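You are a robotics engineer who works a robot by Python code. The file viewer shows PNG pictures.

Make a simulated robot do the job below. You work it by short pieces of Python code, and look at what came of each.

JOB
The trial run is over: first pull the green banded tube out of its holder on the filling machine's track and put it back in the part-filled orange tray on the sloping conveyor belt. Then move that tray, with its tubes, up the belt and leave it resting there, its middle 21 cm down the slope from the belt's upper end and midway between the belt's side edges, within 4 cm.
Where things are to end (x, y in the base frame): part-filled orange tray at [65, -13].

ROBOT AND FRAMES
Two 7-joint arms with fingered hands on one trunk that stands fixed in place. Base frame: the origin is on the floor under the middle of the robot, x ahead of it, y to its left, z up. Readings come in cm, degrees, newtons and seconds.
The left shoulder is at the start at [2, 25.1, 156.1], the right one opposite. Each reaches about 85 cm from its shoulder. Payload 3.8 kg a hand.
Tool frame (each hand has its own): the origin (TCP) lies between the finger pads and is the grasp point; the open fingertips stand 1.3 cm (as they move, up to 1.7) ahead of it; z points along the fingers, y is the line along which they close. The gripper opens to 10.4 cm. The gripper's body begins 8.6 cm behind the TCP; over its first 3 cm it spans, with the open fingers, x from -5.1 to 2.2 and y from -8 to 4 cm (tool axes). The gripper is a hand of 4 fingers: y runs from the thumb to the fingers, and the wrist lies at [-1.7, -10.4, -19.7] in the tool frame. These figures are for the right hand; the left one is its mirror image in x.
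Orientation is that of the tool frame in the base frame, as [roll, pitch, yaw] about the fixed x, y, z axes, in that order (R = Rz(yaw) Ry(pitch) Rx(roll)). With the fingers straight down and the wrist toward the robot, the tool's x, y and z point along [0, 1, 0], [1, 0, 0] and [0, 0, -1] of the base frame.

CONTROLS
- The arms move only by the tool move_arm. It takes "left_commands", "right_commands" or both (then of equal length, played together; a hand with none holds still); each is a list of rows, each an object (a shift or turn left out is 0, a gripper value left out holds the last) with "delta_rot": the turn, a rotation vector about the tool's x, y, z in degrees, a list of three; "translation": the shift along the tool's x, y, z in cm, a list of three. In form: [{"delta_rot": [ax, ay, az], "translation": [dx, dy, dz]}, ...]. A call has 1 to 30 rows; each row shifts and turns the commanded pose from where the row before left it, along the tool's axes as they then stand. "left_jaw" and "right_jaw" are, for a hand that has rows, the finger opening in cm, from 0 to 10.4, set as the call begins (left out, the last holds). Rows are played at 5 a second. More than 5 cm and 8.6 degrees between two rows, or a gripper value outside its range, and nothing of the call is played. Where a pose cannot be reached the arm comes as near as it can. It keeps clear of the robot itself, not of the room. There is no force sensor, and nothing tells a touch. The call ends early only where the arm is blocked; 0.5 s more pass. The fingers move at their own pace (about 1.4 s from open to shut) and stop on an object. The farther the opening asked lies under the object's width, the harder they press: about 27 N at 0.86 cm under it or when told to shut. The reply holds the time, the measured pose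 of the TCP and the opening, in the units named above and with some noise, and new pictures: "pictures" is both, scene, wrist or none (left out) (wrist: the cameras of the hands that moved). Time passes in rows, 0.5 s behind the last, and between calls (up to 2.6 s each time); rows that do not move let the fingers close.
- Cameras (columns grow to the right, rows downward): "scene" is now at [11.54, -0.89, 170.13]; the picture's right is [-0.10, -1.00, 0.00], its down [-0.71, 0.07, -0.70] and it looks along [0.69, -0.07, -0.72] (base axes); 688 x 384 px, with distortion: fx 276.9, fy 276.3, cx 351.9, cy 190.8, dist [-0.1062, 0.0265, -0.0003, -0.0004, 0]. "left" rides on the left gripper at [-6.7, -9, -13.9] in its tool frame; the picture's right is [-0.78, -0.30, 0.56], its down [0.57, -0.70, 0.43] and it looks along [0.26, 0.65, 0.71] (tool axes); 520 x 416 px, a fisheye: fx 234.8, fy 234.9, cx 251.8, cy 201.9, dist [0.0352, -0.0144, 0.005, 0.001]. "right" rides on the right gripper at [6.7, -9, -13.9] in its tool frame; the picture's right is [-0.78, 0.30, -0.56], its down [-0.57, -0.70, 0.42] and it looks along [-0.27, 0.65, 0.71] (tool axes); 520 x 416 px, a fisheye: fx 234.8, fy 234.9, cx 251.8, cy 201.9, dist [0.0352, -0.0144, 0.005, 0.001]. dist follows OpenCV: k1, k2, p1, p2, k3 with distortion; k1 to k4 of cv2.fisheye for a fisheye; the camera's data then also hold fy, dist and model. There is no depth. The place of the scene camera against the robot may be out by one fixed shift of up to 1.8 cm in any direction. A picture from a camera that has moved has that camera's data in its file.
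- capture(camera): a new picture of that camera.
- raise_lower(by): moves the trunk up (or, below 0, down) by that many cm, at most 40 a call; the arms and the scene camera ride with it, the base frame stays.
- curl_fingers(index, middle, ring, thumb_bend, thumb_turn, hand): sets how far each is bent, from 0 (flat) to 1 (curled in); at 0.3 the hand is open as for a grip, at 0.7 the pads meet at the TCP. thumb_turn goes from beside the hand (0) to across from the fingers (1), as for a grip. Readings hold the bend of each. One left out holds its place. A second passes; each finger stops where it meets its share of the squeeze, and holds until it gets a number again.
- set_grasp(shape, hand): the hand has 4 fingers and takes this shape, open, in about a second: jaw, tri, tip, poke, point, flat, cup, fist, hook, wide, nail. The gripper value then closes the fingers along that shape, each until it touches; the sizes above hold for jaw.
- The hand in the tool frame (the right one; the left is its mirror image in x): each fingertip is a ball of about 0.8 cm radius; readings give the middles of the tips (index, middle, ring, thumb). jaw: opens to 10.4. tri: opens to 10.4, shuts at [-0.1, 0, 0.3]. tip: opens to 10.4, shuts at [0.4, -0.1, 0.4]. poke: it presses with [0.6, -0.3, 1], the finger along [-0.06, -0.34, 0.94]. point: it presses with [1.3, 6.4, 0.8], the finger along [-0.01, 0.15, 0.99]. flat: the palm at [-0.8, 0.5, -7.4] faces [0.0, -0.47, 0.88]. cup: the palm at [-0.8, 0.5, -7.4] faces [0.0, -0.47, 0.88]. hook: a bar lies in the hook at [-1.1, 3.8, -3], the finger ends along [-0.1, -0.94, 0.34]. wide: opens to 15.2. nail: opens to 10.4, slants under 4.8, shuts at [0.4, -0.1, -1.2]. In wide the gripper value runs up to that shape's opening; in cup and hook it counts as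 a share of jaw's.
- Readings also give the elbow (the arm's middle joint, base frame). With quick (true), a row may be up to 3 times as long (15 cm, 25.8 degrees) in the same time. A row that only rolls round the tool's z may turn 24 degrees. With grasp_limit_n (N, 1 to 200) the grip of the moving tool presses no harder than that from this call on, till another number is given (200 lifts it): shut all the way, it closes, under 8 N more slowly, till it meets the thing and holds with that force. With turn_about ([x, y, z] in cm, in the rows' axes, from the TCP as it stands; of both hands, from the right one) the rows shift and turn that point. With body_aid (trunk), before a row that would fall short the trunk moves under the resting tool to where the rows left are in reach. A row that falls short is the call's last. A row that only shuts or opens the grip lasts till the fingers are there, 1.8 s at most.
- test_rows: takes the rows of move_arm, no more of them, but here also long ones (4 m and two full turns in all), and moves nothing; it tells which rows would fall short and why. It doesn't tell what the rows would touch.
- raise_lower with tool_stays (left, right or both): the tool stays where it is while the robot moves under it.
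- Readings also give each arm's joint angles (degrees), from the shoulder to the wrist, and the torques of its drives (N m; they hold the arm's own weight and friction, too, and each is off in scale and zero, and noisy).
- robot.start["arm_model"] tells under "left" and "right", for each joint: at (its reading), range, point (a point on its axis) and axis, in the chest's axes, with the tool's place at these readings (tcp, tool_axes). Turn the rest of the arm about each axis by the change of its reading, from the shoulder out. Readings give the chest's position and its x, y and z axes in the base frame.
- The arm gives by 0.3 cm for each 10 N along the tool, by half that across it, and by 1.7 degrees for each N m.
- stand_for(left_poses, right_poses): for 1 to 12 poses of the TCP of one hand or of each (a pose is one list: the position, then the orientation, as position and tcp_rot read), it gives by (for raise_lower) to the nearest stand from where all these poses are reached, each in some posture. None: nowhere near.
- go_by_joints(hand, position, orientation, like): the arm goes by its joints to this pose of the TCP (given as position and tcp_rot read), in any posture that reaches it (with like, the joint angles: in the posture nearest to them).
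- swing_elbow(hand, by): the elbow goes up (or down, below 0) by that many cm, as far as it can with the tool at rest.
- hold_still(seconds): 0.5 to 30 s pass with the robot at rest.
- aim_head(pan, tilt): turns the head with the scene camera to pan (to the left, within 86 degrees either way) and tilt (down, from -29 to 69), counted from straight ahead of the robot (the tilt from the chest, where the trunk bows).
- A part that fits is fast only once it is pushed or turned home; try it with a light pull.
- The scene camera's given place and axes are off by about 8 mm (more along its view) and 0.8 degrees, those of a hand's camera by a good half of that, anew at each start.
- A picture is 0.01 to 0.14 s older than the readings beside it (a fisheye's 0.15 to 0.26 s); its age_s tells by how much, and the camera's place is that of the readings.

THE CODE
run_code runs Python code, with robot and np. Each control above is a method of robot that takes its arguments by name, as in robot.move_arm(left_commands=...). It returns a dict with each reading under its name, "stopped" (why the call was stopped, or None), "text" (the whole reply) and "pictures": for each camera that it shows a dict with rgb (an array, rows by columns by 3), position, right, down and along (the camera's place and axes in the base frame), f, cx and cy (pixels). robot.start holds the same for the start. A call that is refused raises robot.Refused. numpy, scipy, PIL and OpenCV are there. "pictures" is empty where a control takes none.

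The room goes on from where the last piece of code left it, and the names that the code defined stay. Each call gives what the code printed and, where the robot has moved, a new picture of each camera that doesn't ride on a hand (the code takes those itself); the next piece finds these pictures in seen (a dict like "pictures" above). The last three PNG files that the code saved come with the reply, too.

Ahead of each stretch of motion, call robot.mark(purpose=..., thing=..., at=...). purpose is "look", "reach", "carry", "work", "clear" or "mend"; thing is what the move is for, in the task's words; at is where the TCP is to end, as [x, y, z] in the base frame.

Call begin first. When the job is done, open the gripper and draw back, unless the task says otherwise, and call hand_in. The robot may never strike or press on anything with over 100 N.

Request:
begin()

```text
The code runs in /workdir/runs/start0.
t: 0.0
left_position: [51.15, 31.05, 133.95]
left_tcp_rot: [-179.9, 0.0, 90.1]
left_grip_width: 10.37
left_shape: jaw
left_bend: [0.3, 0.3, 0.3, 0.3, 0.98]
left_fingertips: [[-1.2, 5.87, 0.27], [1.14, 6.04, 0.39], [3.49, 6.06, -0.03], [-0.05, -6.02, 0.1]]
left_joint angles: [37.7, 44.9, -23.2, 113.4, 40.7, -92.0, 32.5]
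left_joint torques: [12.65, 6.65, 5.48, 2.31, -0.43, 0.72, 0.13]
left_elbow: [18.74, 46.97, 138.91]
right_position: [53.45, -14.1, 141.87]
right_tcp_rot: [-179.9, 0.0, 90.0]
right_grip_width: 10.36
right_shape: jaw
right_bend: [0.3, 0.3, 0.3, 0.3, 0.98]
right_fingertips: [[1.16, 5.89, 0.2], [-1.06, 5.95, 0.45], [-3.54, 5.93, 0.02], [0.06, -5.98, 0.09]]
right_joint angles: [135.1, 22.2, -139.9, 106.1, 83.5, -43.0, 83.4]
right_joint torques: [10.17, 0.3, 2.79, -2.98, -0.49, 0.04, 0.08]
right_elbow: [25.19, -35.31, 176.08]
trunk travel left (down, up): [-71.1, 4.5]
chest position: [0.56, -0.06, 155.89]
chest axes: [[1.0, 0.0, -0.0034], [0.0, 1.0, -0.0006], [0.0034, 0.0006, 1.0]]
head pan, tilt: [-5.6, 45.5]
at 0 s; pictures: scene
```

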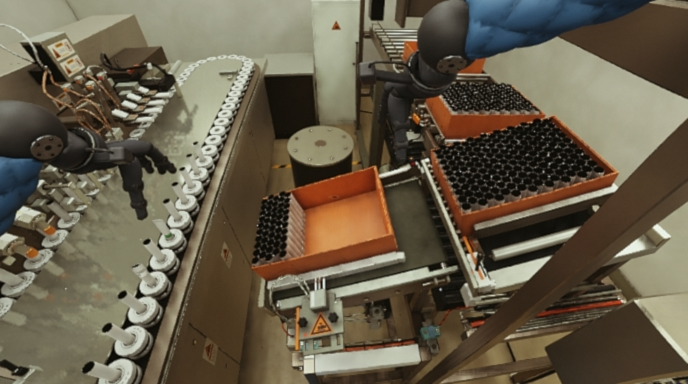

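```python
import numpy as np, cv2, json
from PIL import Image
print(robot.start.keys())
print(robot.start['arm_model'])
def save(p,name,scale=1,box=None):
    im=Image.fromarray(p['rgb'])
    if box: im=im.crop(box)
    if scale!=1: im=im.resize((int(im.width*scale),int(im.height*scale)),Image.LANCZOS)
    im.save(name)
P={}
for c in ['scene','left','right']:
    r=robot.capture(camera=c)
    p=r['pictures'][c]; P[c+'0']=p
    print(c,{k:v for k,v in p.items() if k!='rgb'})
    save(p,c+'0.png',2.5 if c=='scene' else 2)
```

```text
dict_keys(['stopped', 'text', 't', 'left_position', 'left_tcp_rot', 'left_grip_width', 'left_shape', 'left_bend', 'left_fingertips', 'left_joint angles', 'left_joint torques', 'left_elbow', 'right_position', 'right_tcp_rot', 'right_grip_width', 'right_shape', 'right_bend', 'right_fingertips', 'right_joint angles', 'right_joint torques', 'right_elbow', 'trunk travel left (down, up)', 'chest position', 'chest axes', 'head pan, tilt', 'pictures', 'arm_model'])
{'left': {'at': [37.7, 44.87, -23.24, 113.38, 40.73, -91.99, 32.52], 'range': [[-66.0, 170.0], [-23.0, 147.0], [-147.0, 147.0], [2.0, 144.0], [-164.0, 164.0], [-115.0, 115.0], [-172.0, 172.0]], 'point': [[1.56, 18.07, 0.09], [1.56, 24.98, 0.1], [5.77, 31.8, -5.31], [18.23, 46.91, -16.91], [26.66, 43.38, -12.9], [39.81, 32.52, -2.02], [43.14, 32.52, -6.4]], 'axis': [[0.0, -1.0, -0.0006], [0.7895, -0.0003, 0.6138], [-0.435, -0.7059, 0.5591], [0.0865, -0.6507, -0.7544], [-0.6501, 0.5369, -0.5377], [-0.427, -0.8434, -0.326], [-0.6055, -0.001, 0.7958]], 'slides': [False, False, False, False, False, False, False], 'tcp': [50.35, 30.86, -21.63], 'tool_axes': [[-0.0009, 1.0, 0.0006], [1.0, 0.0009, 0.0047], [0.0047, 0.0006, -1.0]]}, 'right': {'at': [135.14, 22.18, -139.95, 106.14, 83.47, -42.99, 83.42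], 'range': [[-66.0, 170.0], [-23.0, 147.0], [-147.0, 147.0], [2.0, 144.0], [-164.0, 164.0], [-115.0, 115.0], [-172.0, 172.0]], 'point': [[1.56, -18.25, 0.07], [1.56, -25.15, 0.07], [7.86, -28.81, 6.44], [24.67, -35.57, 20.21], [31.93, -29.7, 16.69], [42.16, -15.99, 5.88], [45.49, -15.99, 1.51]], 'axis': [[0.0, -1.0, -0.0006], [0.7109, 0.0004, -0.7033], [0.6513, -0.3778, 0.6581], [-0.2542, 0.7085, 0.6584], [0.5057, 0.6776, -0.534], [0.7902, -0.1153, 0.602], [0.606, 0.0003, -0.7954]], 'slides': [False, False, False, False, False, False, False], 'tcp': [52.71, -14.3, -13.71], 'tool_axes': [[0.0003, 1.0, 0.0006], [1.0, -0.0003, 0.0053], [0.0053, 0.0006, -1.0]]}}
scene {'position': array([ 11.54,  -0.89, 170.13]), 'right': array([-9.800e-02, -9.952e-01,  8.000e-04]), 'down': array([-0.7123,  0.0696, -0.6984]), 'along': array([ 0.695 , -0.069 , -0.7157]), 'f': 276.9, 'cx': 351.9, 'cy': 190.8, 'fy': 276.3, 'dist': array([-0.1062,  0.0265, -0.0003, -0.0004,  0.    ]), 'model': 'radial', 'age_s': 0.111}
left {'position': array([ 42.19,  24.26, 147.9 ]), 'right': array([-0.2959, -0.7765, -0.5564]), 'down': array([-0.7029,  0.5714, -0.4237]), 'along': array([ 0.647 ,  0.2657, -0.7147]), 'f': 234.8, 'cx': 251.8, 'cy': 201.9, 'fy': 234.9, 'dist': array([ 0.0352, -0.0144,  0.005 ,  0.001 ]), 'model': 'fisheye', 'age_s': 0.217}
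right {'position': array([ 44.47,  -7.4 , 155.9 ]), 'right': array([ 0.2967, -0.7758,  0.5568]), 'down': array([-0.7022, -0.5724, -0.4235]), 'along': array([ 0.6473, -0.2653, -0.7147]), 'f': 234.8, 'cx': 251.8, 'cy': 201.9, 'fy': 234.9, 'dist': array([ 0.0352, -0.0144,  0.005 ,  0.001 ]), 'model': 'fisheye', 'age_s': 0.249}
at 0 s; pictures: scene0.png, left0.png, right0.png
```

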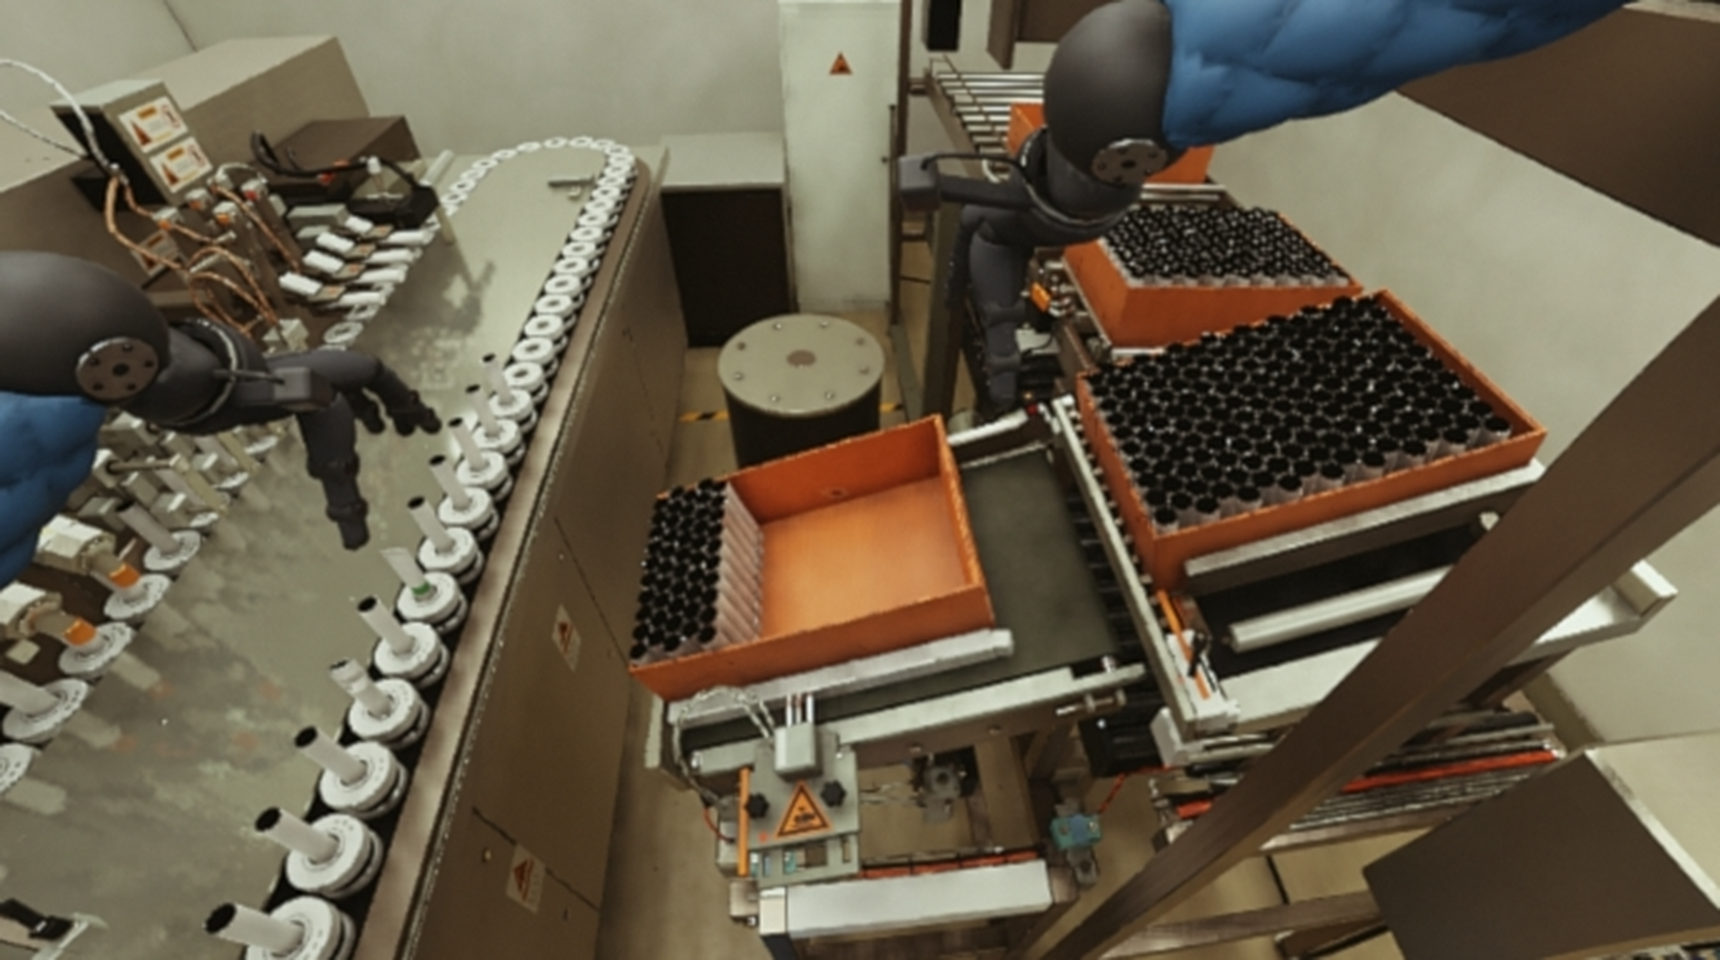

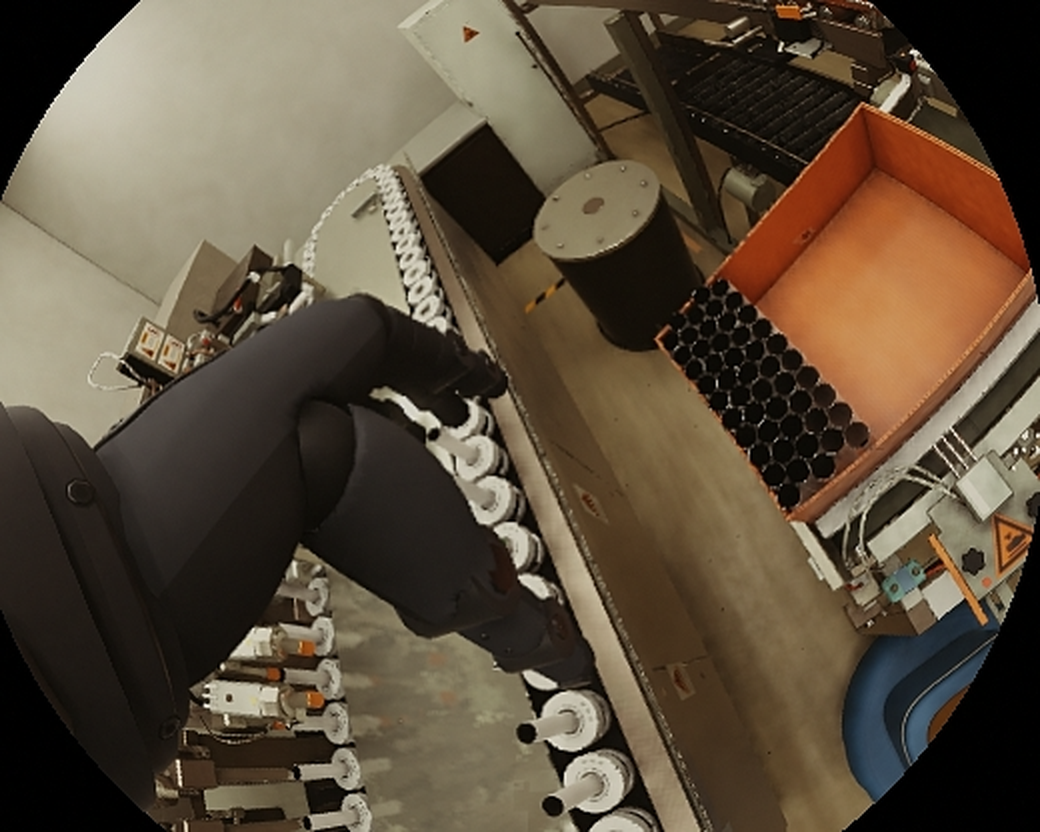

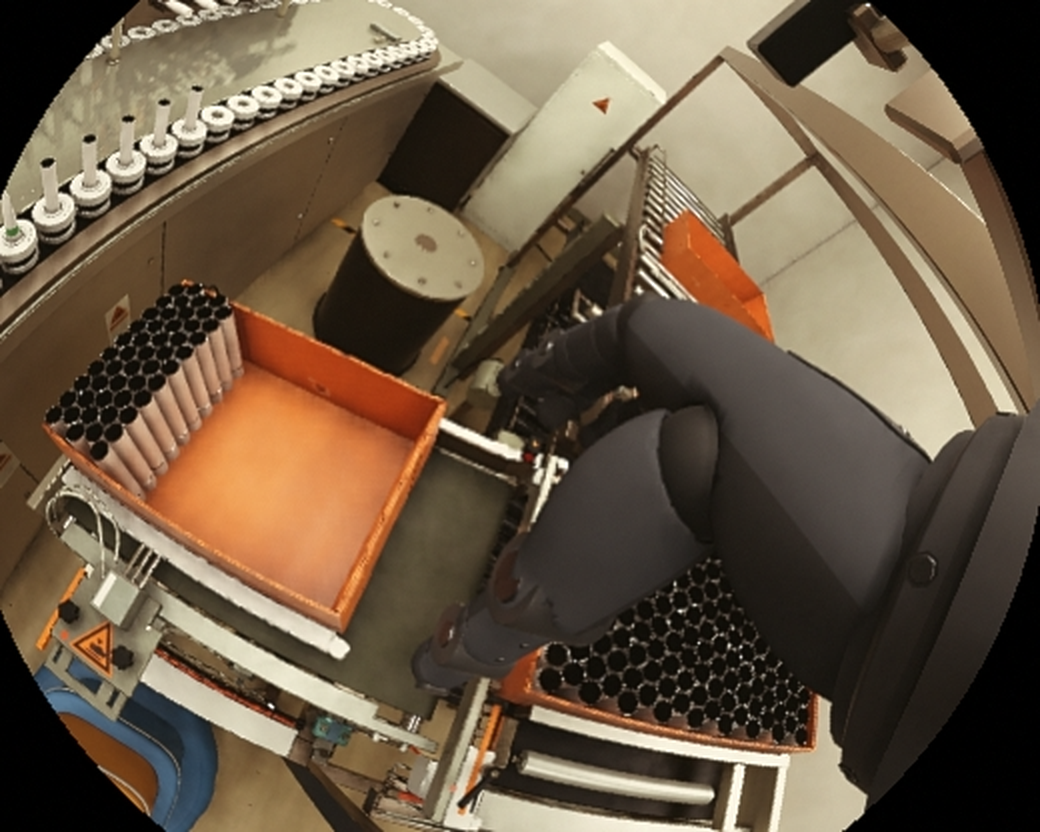

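```python
def ray(p,u,v):
    K=np.array([[p['f'],0,p['cx']],[0,p['fy'],p['cy']],[0,0,1.]])
    pt=np.array([[[u,v]]],float)
    if p['model']=='fisheye':
        # manual inverse, valid for wide angles
        x=(u-p['cx'])/p['f']; y=(v-p['cy'])/p['fy']; rd=np.hypot(x,y); k=p['dist']; th=rd
        for i in range(30):
            th=rd/(1+k[0]*th**2+k[1]*th**4+k[2]*th**6+k[3]*th**8)
        d=np.array([np.sin(th)*x/max(rd,1e-9),np.sin(th)*y/max(rd,1e-9),np.cos(th)])
    else:
        n=cv2.undistortPointsIter(pt,K,np.array(p['dist']),None,None,(cv2.TERM_CRITERIA_COUNT|cv2.TERM_CRITERIA_EPS,100,1e-9))[0,0]
        d=np.array([n[0],n[1],1.])
    w=d[0]*p['right']+d[1]*p['down']+d[2]*p['along']
    return np.array(p['position'],float),w/np.linalg.norm(w)
def proj(p,X):
    X=np.atleast_2d(np.array(X,float))-p['position']
    c=np.stack([X@p['right'],X@p['down'],X@p['along']],1); k=p['dist']
    if p['model']=='fisheye':
        r=np.hypot(c[:,0],c[:,1]); th=np.arctan2(r,c[:,2])
        td=th*(1+k[0]*th**2+k[1]*th**4+k[2]*th**6+k[3]*th**8)
        x=c[:,0]/r*td; y=c[:,1]/r*td
    else:
        a=c[:,0]/c[:,2]; b=c[:,1]/c[:,2]; r2=a*a+b*b; s=1+k[0]*r2+k[1]*r2*r2+k[4]*r2**3
        x=a*s+2*k[2]*a*b+k[3]*(r2+2*a*a); y=b*s+k[2]*(r2+2*b*b)+2*k[3]*a*b
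    return np.stack([p['f']*x+p['cx'],p['fy']*y+p['cy']],1)
def tri(obs):
    A=np.zeros((3,3)); b=np.zeros(3); R=[]
    for p,u,v in obs:
        o,d=ray(p,u,v); M=np.eye(3)-np.outer(d,d); A+=M; b+=M@o; R.append((o,d))
    X=np.linalg.solve(A,b)
    return X,[round(float(np.linalg.norm(np.cross(X-o,d))),2) for o,d in R]
def onz(p,u,v,z):
    o,d=ray(p,u,v); return o+d*(z-o[2])/d[2]
from PIL import ImageDraw
def zoom(p,box,s,name,pts=None,lines=None,step=10,gamma=1.0):
    rgb=p['rgb']
    if gamma!=1: rgb=(255*(rgb/255.)**gamma).astype(np.uint8)
    im=Image.fromarray(rgb).crop(box); im=im.resize((im.width*s,im.height*s),Image.BICUBIC)
    d=ImageDraw.Draw(im)
    f=lambda u,v:((u-box[0]+.5)*s,(v-box[1]+.5)*s)
    for u in range((box[0]//step+1)*step,box[2],step):
        x,_=f(u,0); d.line([(x,0),(x,8)],fill=(0,255,255)); d.text((x+2,8),str(u),fill=(0,255,255))
    for v in range((box[1]//step+1)*step,box[3],step):
        _,y=f(0,v); d.line([(0,y),(8,y)],fill=(0,255,255)); d.text((10,y-5),str(v),fill=(0,255,255))
    if pts is not None:
        for u,v in proj(p,pts):
            x,y=f(u,v); d.ellipse([x-3,y-3,x+3,y+3],outline=(0,255,0))
    if lines is not None:
        for a,b in lines:
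            q=proj(p,np.linspace(a,b,20)); d.line([f(*w) for w in q],fill=(0,255,255),width=1)
    im.save(name)
zoom(P['scene0'],(110,170,230,310),8,'a.png')
zoom(P['right0'],(0,30,120,150),8,'b.png')
zoom(P['scene0'],(240,140,480,330),6,'c.png')
```

```text
at 0 s; pictures: a.png, b.png, c.png
```

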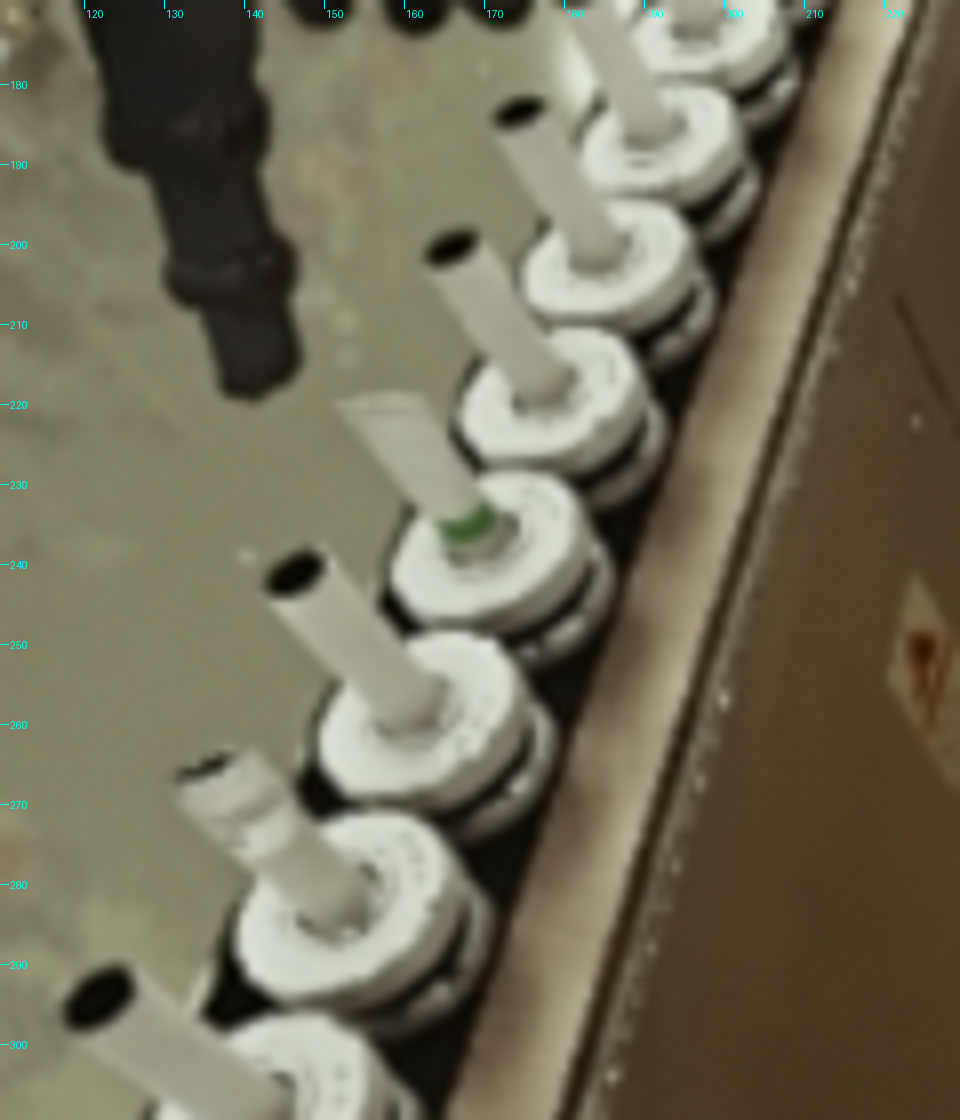

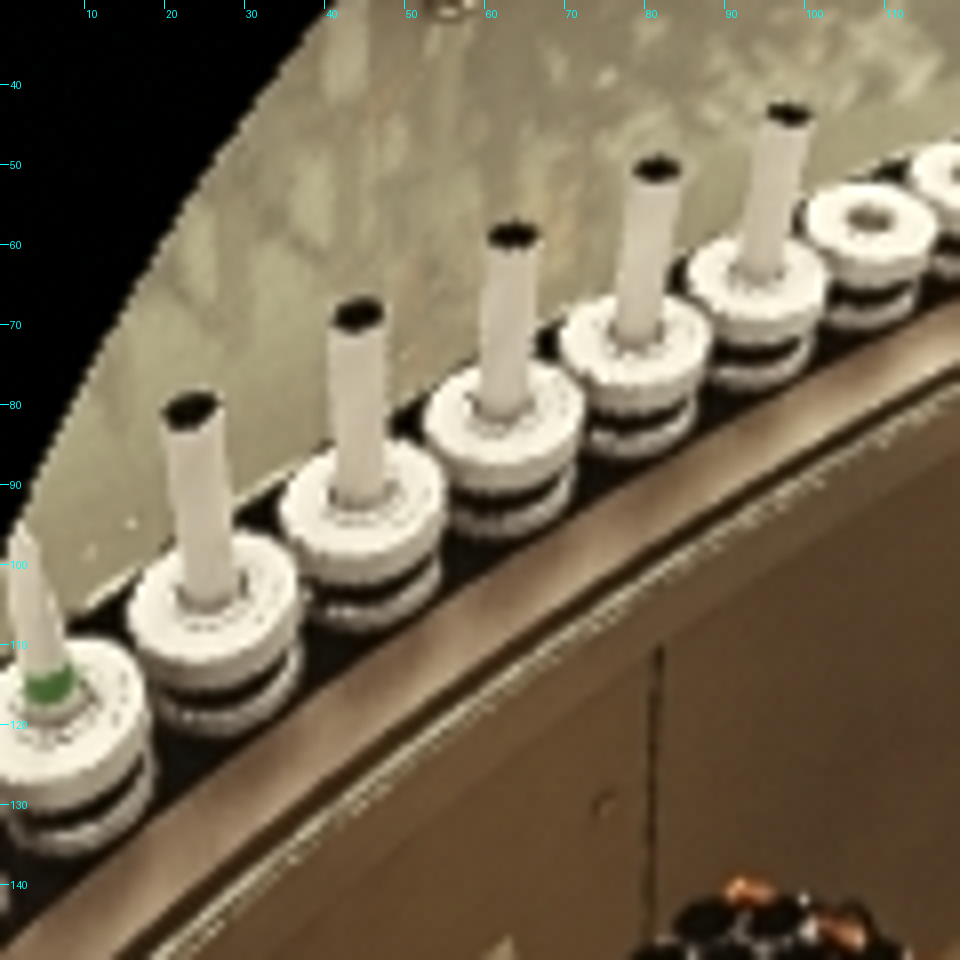

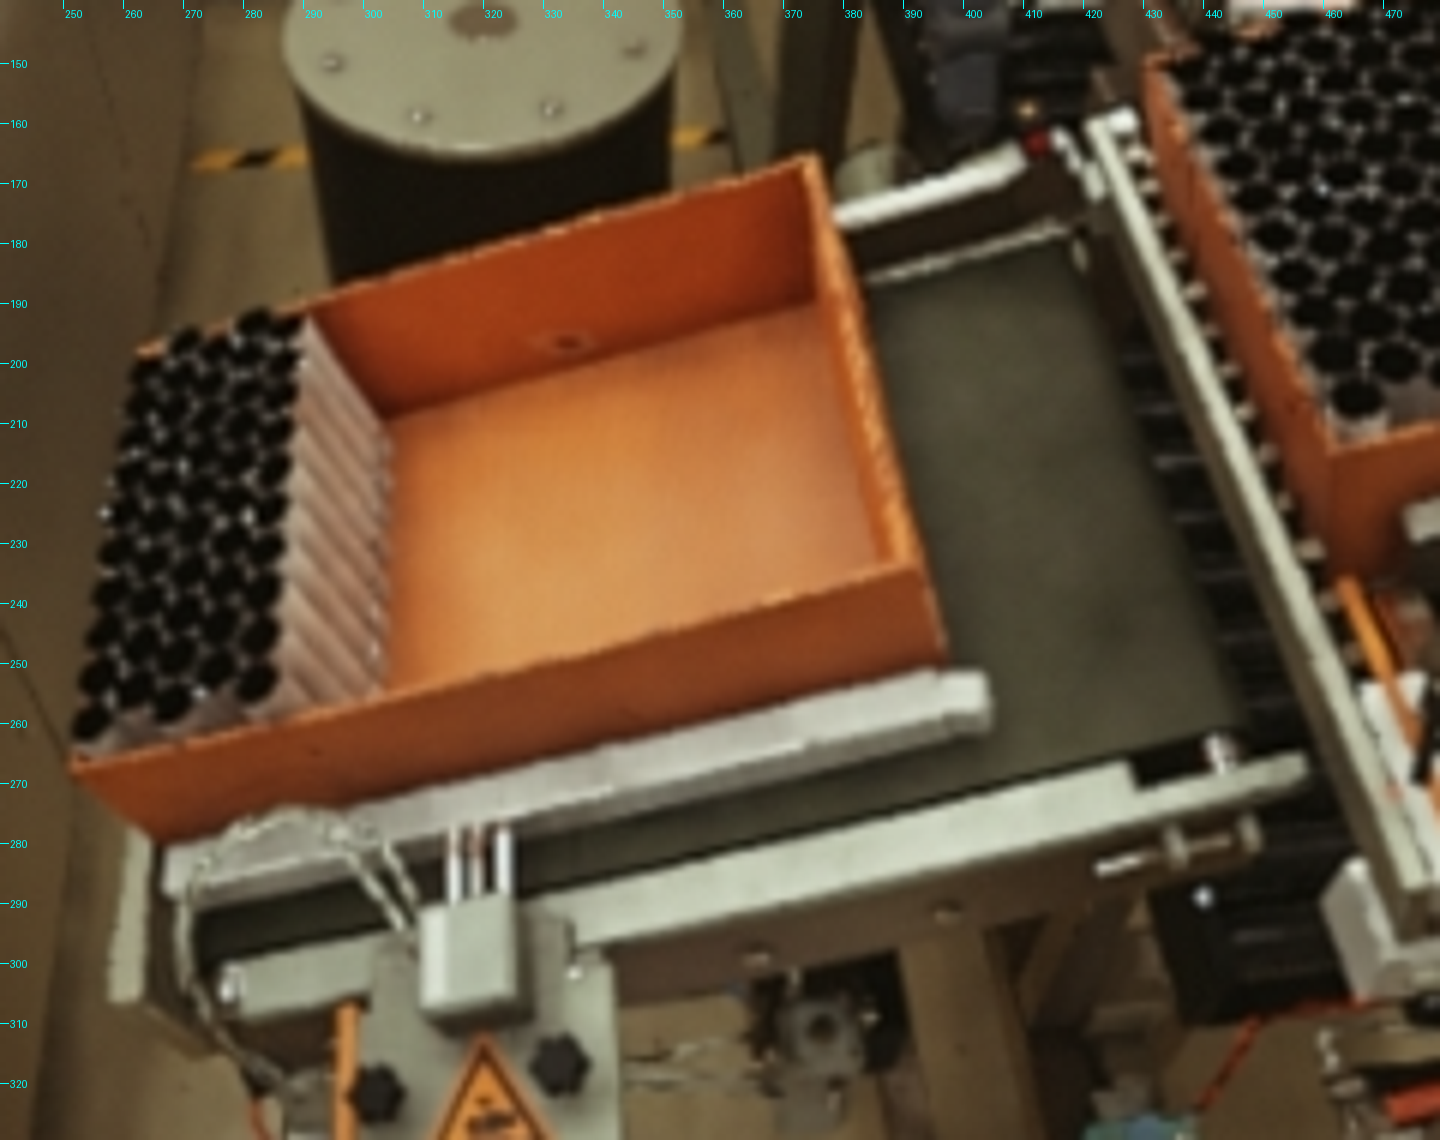

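```python
zoom(P['right0'],(10,130,290,390),5,'a.png',gamma=0.8)
zoom(P['left0'],(310,30,520,320),5,'b.png',gamma=0.8)
zoom(P['left0'],(190,180,340,416),5,'c.png')
```

```text
at 0 s; pictures: a.png, b.png, c.png
```

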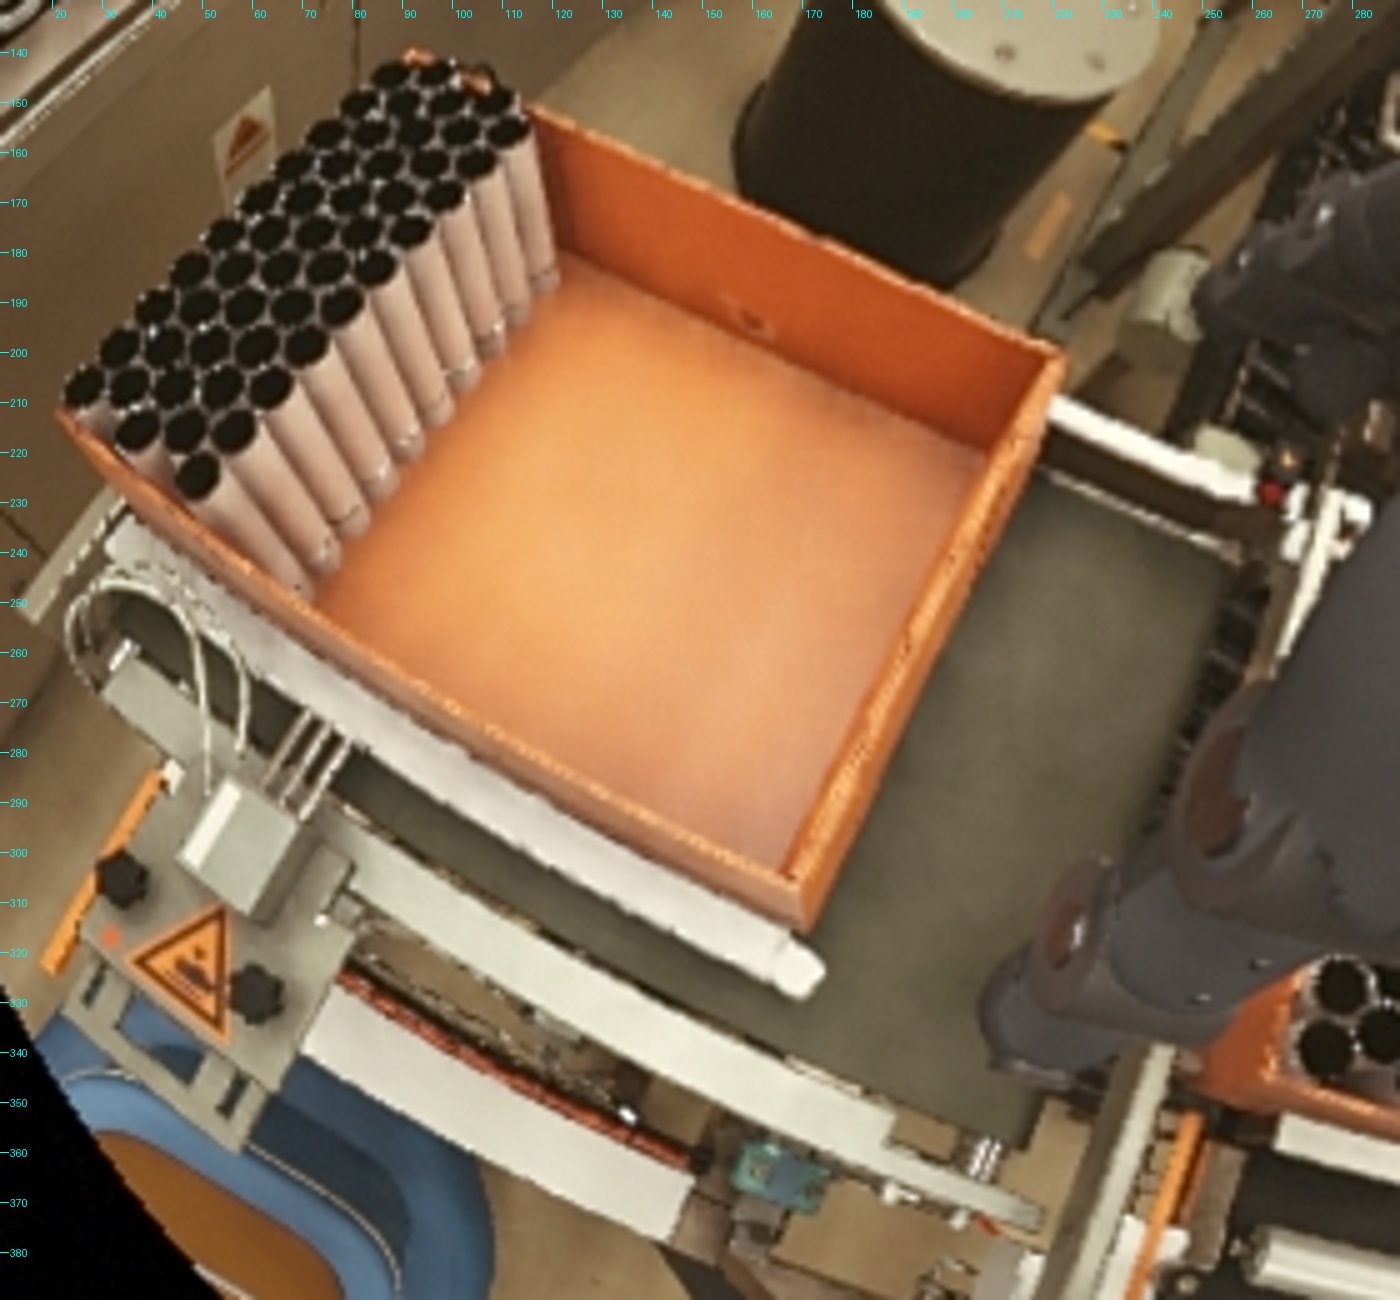

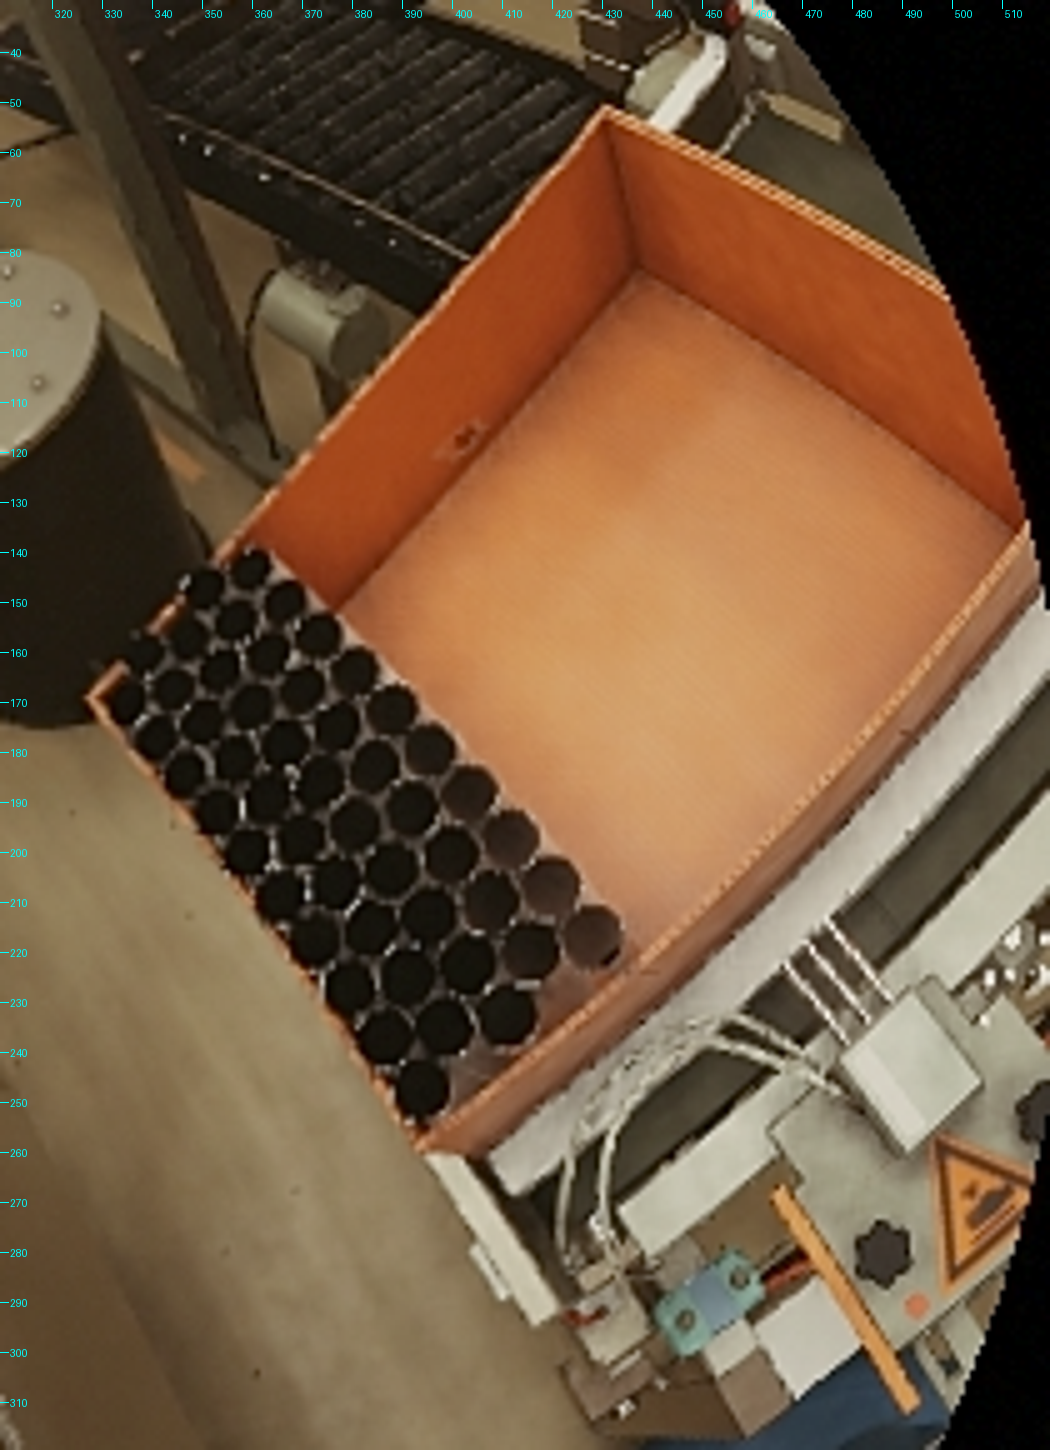

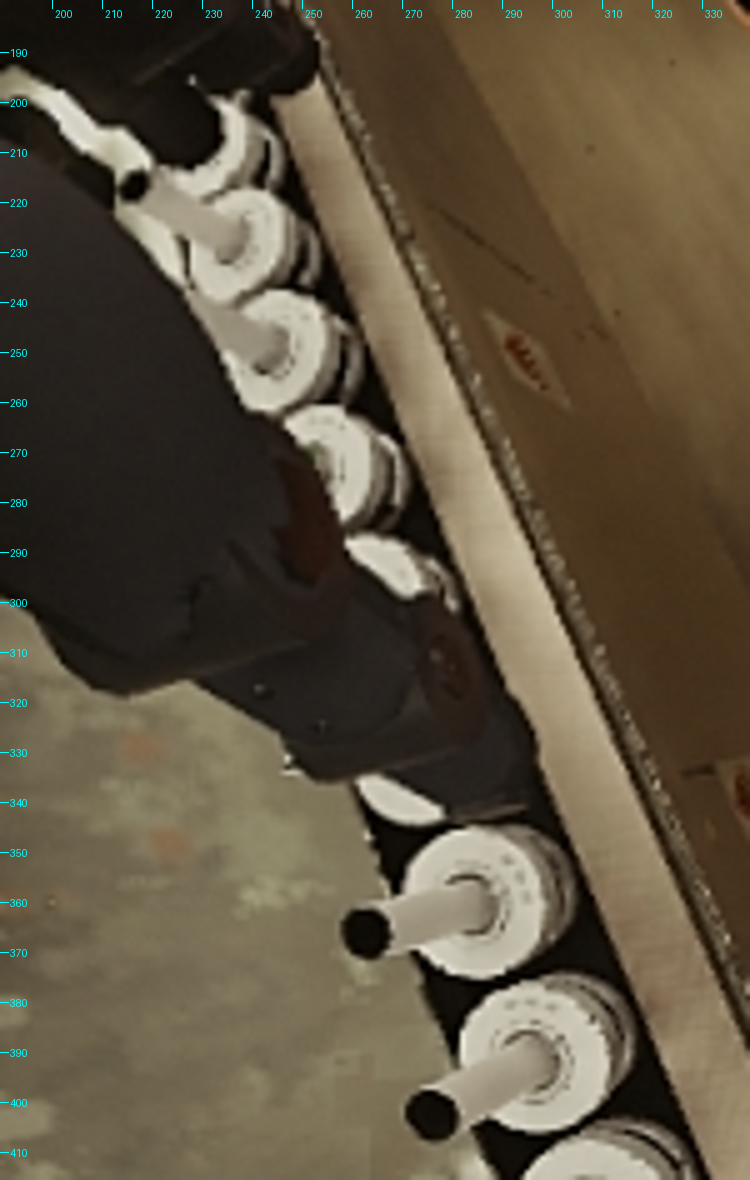

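```python
S,L,Rr=P['scene0'],P['left0'],P['right0']
F={
'tray near-low top':[(S,251.3,267),(L,393.6,259),(Rr,20.5,212)],
'tray far-low top':[(S,262.5,197.5),(L,326.5,168.8),(Rr,91,139.5)],
'tray far-up top':[(S,375,165.3),(L,430.5,50.5),(Rr,222,200)],
'tray near-up top':[(S,392.5,233.3),(Rr,169.7,307.3)],
'tray far-up floor':[(S,375.3,189.3),(L,437.5,83),(Rr,206.5,221)],
'mark':[(S,334,196.6),(L,402.5,117),(Rr,160,193.5)],
'tube r5 near':[(S,281.8,253.3),(L,428,216.5),(Rr,49,225)],
'tube r5 far':[(S,287.8,194),(L,359.5,143.5),(Rr,108.5,150)],
'tube r1 near':[(S,254.6,260),(L,393.8,247),(Rr,26.2,207)],
'knob':[(S,302.3,322),(L,486.2,280),(Rr,33.7,305.3)],
'red':[(S,412.3,163),(L,456,32),(Rr,263.7,228)],
'rail end':[(S,403,255),(Rr,171,325)],
'belt near up':[(S,447,260),(Rr,214.5,358.5)],
'belt far up':[(S,417,179),(Rr,256,241)],
'frame end':[(S,456.5,266.5),(Rr,217,373)],
'frame notch':[(S,427.5,266.5),(Rr,188.5,352.5)],
'green':[(S,167.8,235),(Rr,5.6,115.3)],
'green top':[(S,157,219.5),(Rr,2.3,96)],
't+1':[(S,166,200.4),(Rr,23.3,80.8)],
't+2':[(S,174.4,183.3),(Rr,44.2,68.7)],
'h+1':[(S,177.5,218.3),(Rr,26,103.3)],
'h+2':[(S,184.5,201),(Rr,45,91)],
't-3':[(S,121.8,294.2),(L,262.8,366)],
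'drum':[(S,319.7,143),(L,296.5,102.5),(Rr,213,121.3)],
}
X={}
for k,o in F.items():
    X[k],e=tri(o); print(k,X[k].round(1),e, tri(o[1:])[0].round(1) if len(o)==3 else '')
```

```text
tray near-low top [ 50.5  20.9 103.8] [1.52, 0.9, 0.76] [ 50.8  20.1 103.8]
tray far-low top [ 75.5  21.  104.5] [1.29, 0.67, 0.73] [ 75.9  20.4 104.3]
tray far-up top [ 75.9 -15.1 115.3] [1.0, 0.34, 0.71] [ 76.5 -15.8 115.1]
tray near-up top [ 51.4 -16.  112.7] [0.81, 0.81] 
tray far-up floor [ 75.2 -15.9 105.6] [1.28, 0.48, 0.89] [ 76.  -16.9 105.2]
mark [ 75.5  -2.4 103.1] [1.38, 0.55, 0.89] [ 76.2  -3.1 102.8]
tube r5 near [ 52.   12.2 107.5] [1.53, 0.9, 0.81] [ 52.3  11.4 107.5]
tube r5 far [ 72.6  12.5 109. ] [1.0, 0.49, 0.76] [ 72.7  12.1 109.6]
tube r1 near [ 51.9  19.9 105.2] [1.55, 0.97, 0.71] [ 52.2  19.  105.3]
knob [36.8  7.6 99.2] [1.63, 1.01, 0.75] [37.1  6.8 99.3]
red [ 76.5 -27.1 115. ] [1.07, 0.34, 0.8] [ 77.4 -28.2 114.6]
rail end [ 49.3 -19.4 105.2] [0.91, 0.91] 
belt near up [ 46.3 -30.8 106. ] [1.13, 1.13] 
belt far up [ 79.9 -31.6 103.9] [0.9, 0.9] 
frame end [ 43.4 -32.  107.3] [1.06, 1.06] 
frame notch [ 45.4 -25.3 104.9] [1.01, 1.01] 
green [69.  55.8 94.7] [0.86, 0.86] 
green top [ 69.4  55.7 102.6] [0.86, 0.86] 
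t+1 [ 77.5  55.7 103.1] [0.62, 0.62] 
t+2 [ 86.   55.8 103. ] [0.54, 0.54] 
h+1 [77.7 56.1 93.2] [0.69, 0.69] 
h+2 [86.5 56.4 92.9] [0.72, 0.72] 
t-3 [ 43.6  52.6 105.6] [1.43, 1.43] 
drum [164.6   4.2  61.7] [1.65, 0.41, 1.26] [167.7   3.3  59.9]
at 0 s; pictures: none, as the robot has not moved
```

```python
from scipy.spatial.transform import Rotation as Rot
def pose(r,h):
    return np.array(r[h+'_position'],float),Rot.from_euler('xyz',r[h+'_tcp_rot'],degrees=True).as_matrix()
def tips(r,h):
    p,R=pose(r,h); return p+np.array(r[h+'_fingertips'])@R.T
r0=robot.start
# average several frames for less grain
def avgcap(c,n=6):
    ps=[robot.capture(camera=c)['pictures'][c] for i in range(n)]
    p=dict(ps[-1]); p['rgb']=np.mean([q['rgb'].astype(float) for q in ps],0).round().astype(np.uint8)
    for k in ['position','right','down','along']: p[k]=np.mean([q[k] for q in ps],0)
    return p
S=avgcap('scene');L=avgcap('left');Rr=avgcap('right')
print(S['position'],L['position'],Rr['position'])
print(proj(S,tips(r0,'left')),proj(S,tips(r0,'right')))
zoom(S,(90,120,210,240),8,'a.png',pts=tips(r0,'left'),gamma=0.6)
zoom(S,(350,70,450,180),8,'b.png',pts=tips(r0,'right'),gamma=0.5)
zoom(L,(160,130,330,360),5,'c.png',pts=tips(r0,'left'),gamma=0.5)
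```

```text
[ 11.54  -0.89 170.13] [ 42.19  24.26 147.9 ] [ 44.47  -7.4  155.9 ]
[[183.72507477 167.85273347]
 [173.44126386 168.58375245]
 [161.79933965 167.84672741]
 [156.2305941  210.93241665]] [[388.59280563 115.36965324]
 [399.31033892 115.86016685]
 [411.67708346 113.53859639]
 [408.75072421 150.86904567]]
at 0 s; pictures: a.png, b.png, c.png
```

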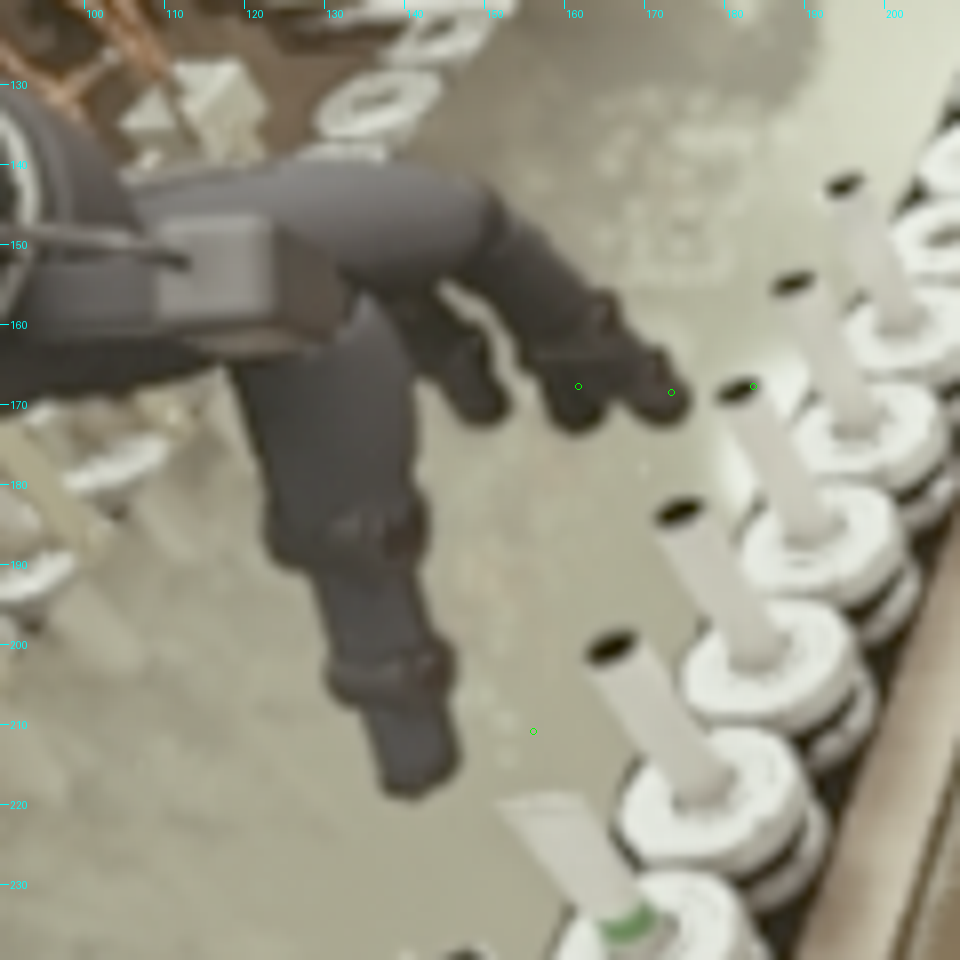

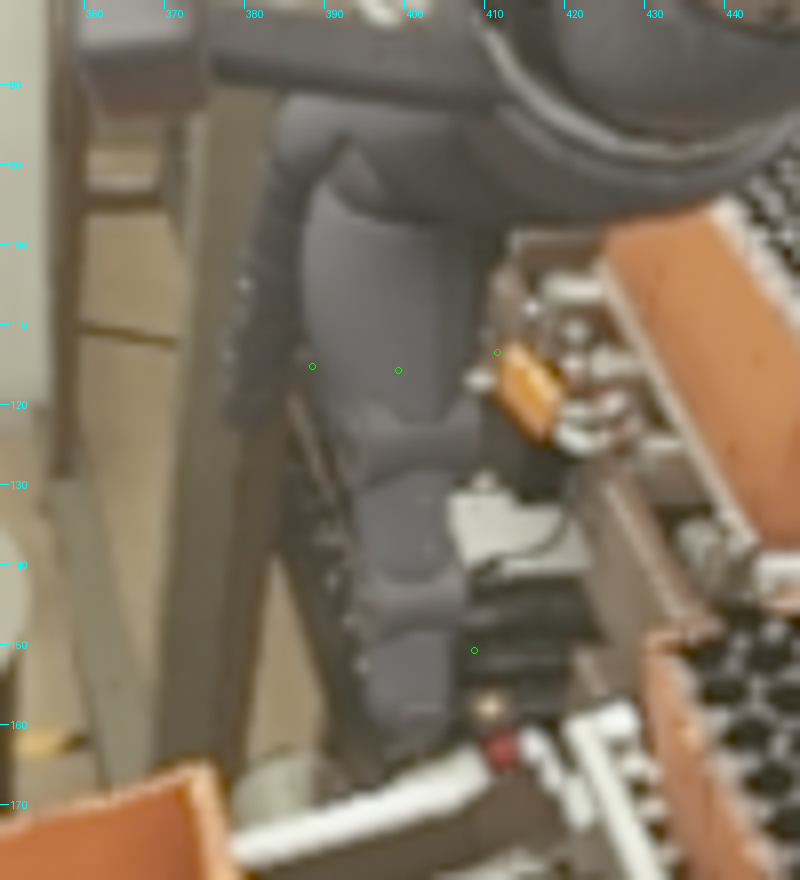

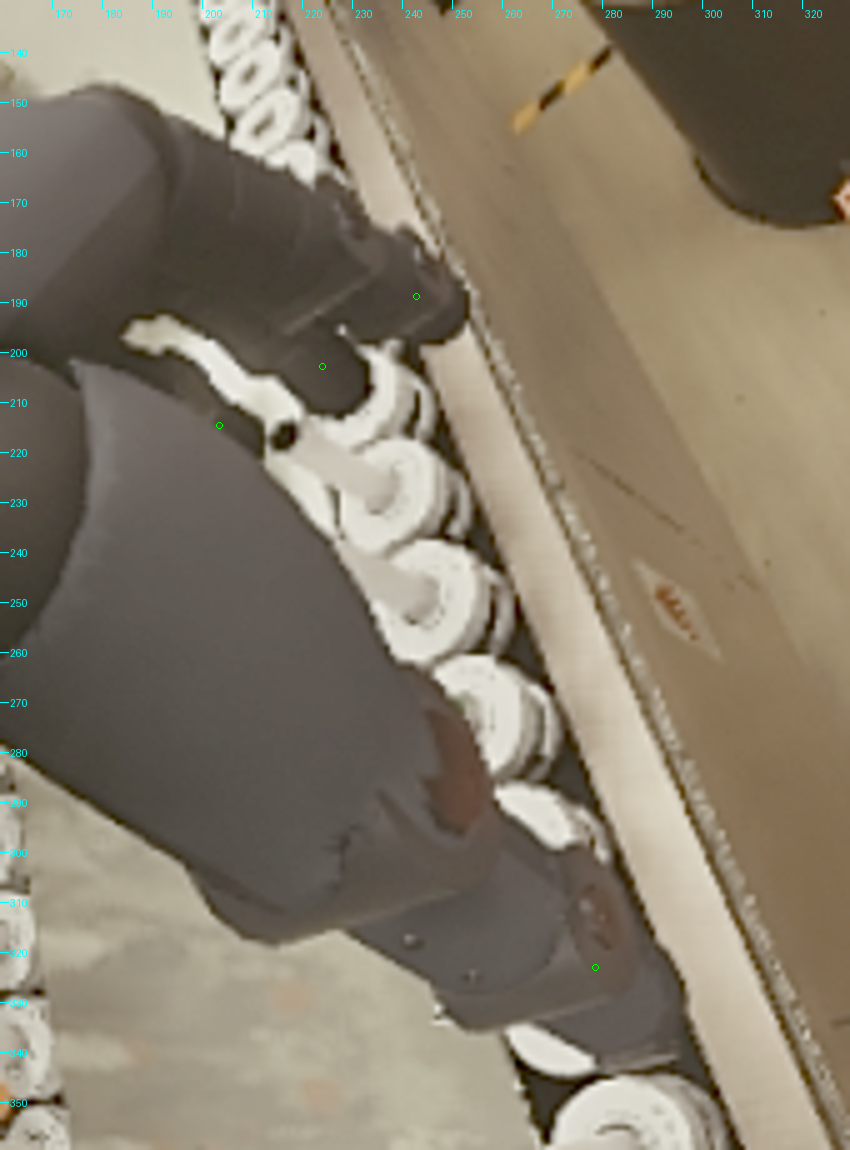

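```python
from scipy.optimize import least_squares
S['cam']='scene';L['cam']='left';Rr['cam']='right'
for k in ['scene','left','right']: P[k+'0']['cam']=k
CAL={k:np.zeros(6) for k in ['scene','left','right']}
def corr(p,cal=None):
    c=(cal or CAL)[p['cam']]
    M=np.stack([p['right'],p['down'],p['along']],1)
    U,_,Vt=np.linalg.svd(M); M=U@Vt
    q=dict(p); q['position']=p['position']+M@c[:3]
    M2=M@Rot.from_rotvec(np.radians(c[3:])).as_matrix()
    q['right'],q['down'],q['along']=M2.T
    return q
tl,tr=tips(r0,'left'),tips(r0,'right')
KN=[(S,tl[0],171.8,169,1.),(S,tl[1],161.4,169.7,1.),(S,tl[2],149.5,169,1.),(S,tl[3],141.2,214.3,1.2),(S,tr[3],400.5,157.3,1.5),(S,tr[0],380,119.5,1.5),
    (L,tl[0],244.5,190,2.),(L,tl[1],225,204.5,2.)]
def BA(F,KN,verbose=True):
    names=list(F); X0=np.array([tri(F[k])[0] for k in names])
    cams=['scene','left','right']
    sig=np.array([1.3,1.3,1.3,.6,.6,.6]+[.3,.3,.35,.35,.35,.35]*2)
    def res(x):
        cal={c:x[6*i:6*i+6] for i,c in enumerate(cams)}; Xs=x[18:].reshape(-1,3); out=[x[:18]/sig]; cache={}
        def cp(p):
            if id(p) not in cache: cache[id(p)]=corr(p,cal)
            return cache[id(p)]
        for k,Xk in zip(names,Xs):
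            for p,u,v in F[k]: out.append((proj(cp(p),Xk)[0]-[u,v])/0.6)
        for p,Xk,u,v,s in KN: out.append((proj(cp(p),Xk)[0]-[u,v])/s)
        return np.concatenate(out)
    s=least_squares(res,np.r_[np.concatenate([CAL[c] for c in cams]),X0.ravel()],loss='soft_l1')
    for i,c in enumerate(cams): CAL[c]=s.x[6*i:6*i+6]; print(c,CAL[c].round(2))
    Xs=dict(zip(names,s.x[18:].reshape(-1,3)))
    if verbose:
        for k in names: print(k,Xs[k].round(1),[round(float(np.linalg.norm(proj(corr(p),Xs[k])[0]-[u,v])),1) for p,u,v in F[k]])
        print([(proj(corr(p),Xk)[0]-[u,v]).round(1) for p,Xk,u,v,s in KN])
    return Xs
X=BA(F,KN)
```

```text
scene [ 1.24 -0.55  1.09  0.46  0.55 -0.85]
left [-0.05 -0.08 -0.18  0.07  0.05 -0.06]
right [ 0.35 -0.09  0.47 -0.17  0.1   0.24]
tray near-low top [ 51.2  19.9 103.4] [0.5, 0.2, 0.2]
tray far-low top [ 76.8  20.1 103.7] [0.3, 0.4, 0.5]
tray far-up top [ 76.9 -16.3 115.1] [0.3, 0.0, 0.2]
tray near-up top [ 51.5 -16.8 114.7] [0.5, 0.3]
tray far-up floor [ 76.2 -17.3 105.3] [0.3, 0.1, 0.3]
mark [ 76.6  -3.6 102.5] [0.3, 0.1, 0.2]
tube r5 near [ 52.7  11.1 107.2] [0.5, 0.3, 0.4]
tube r5 far [ 73.5  11.5 108.2] [2.2, 0.1, 4.5]
tube r1 near [ 52.6  18.9 104.8] [0.2, 0.1, 0.0]
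knob [37.4  6.5 99.1] [0.1, 0.1, 0.1]
red [ 77.5 -28.5 114.8] [0.1, 0.1, 0.1]
rail end [ 49.5 -20.2 107.4] [0.3, 0.2]
belt near up [ 46.6 -31.4 107.8] [0.4, 0.3]
belt far up [ 78.8 -31.8 106.5] [0.2, 0.2]
frame end [ 43.9 -32.5 109.1] [0.1, 0.1]
frame notch [ 45.8 -25.9 106.9] [0.1, 0.0]
green [68.1 51.4 97.4] [0.1, 0.1]
green top [ 68.6  51.6 104.8] [0.4, 0.4]
t+1 [ 76.2  51.3 105.5] [0.2, 0.2]
t+2 [ 84.1  51.2 105.7] [0.2, 0.2]
h+1 [76.2 51.5 96.3] [0.2, 0.2]
h+2 [84.4 51.6 96.2] [0.0, 0.0]
t-3 [ 44.2  51.2 105.3] [0.0, 0.0]
drum [170.    2.7  58.5] [0.4, 0.2, 0.3]
[array([0.2, 0.5]), array([0.1, 0.4]), array([0.1, 0.2]), array([ 0.3, -0.7]), array([-0.1, -1.1]), array([ 1.4, -0.1]), array([-1.3,  0. ]), array([-0.4, -0.6])]
at 0 s; pictures: none, as the robot has not moved
```

```python
zoom(S,(370,110,540,330),6,'a.png',gamma=0.7)
zoom(Rr,(190,190,420,416),5,'b.png',gamma=0.7)
zoom(S,(145,205,195,260),16,'c.png',step=5)
```

```text
at 0 s; pictures: a.png, b.png, c.png
```

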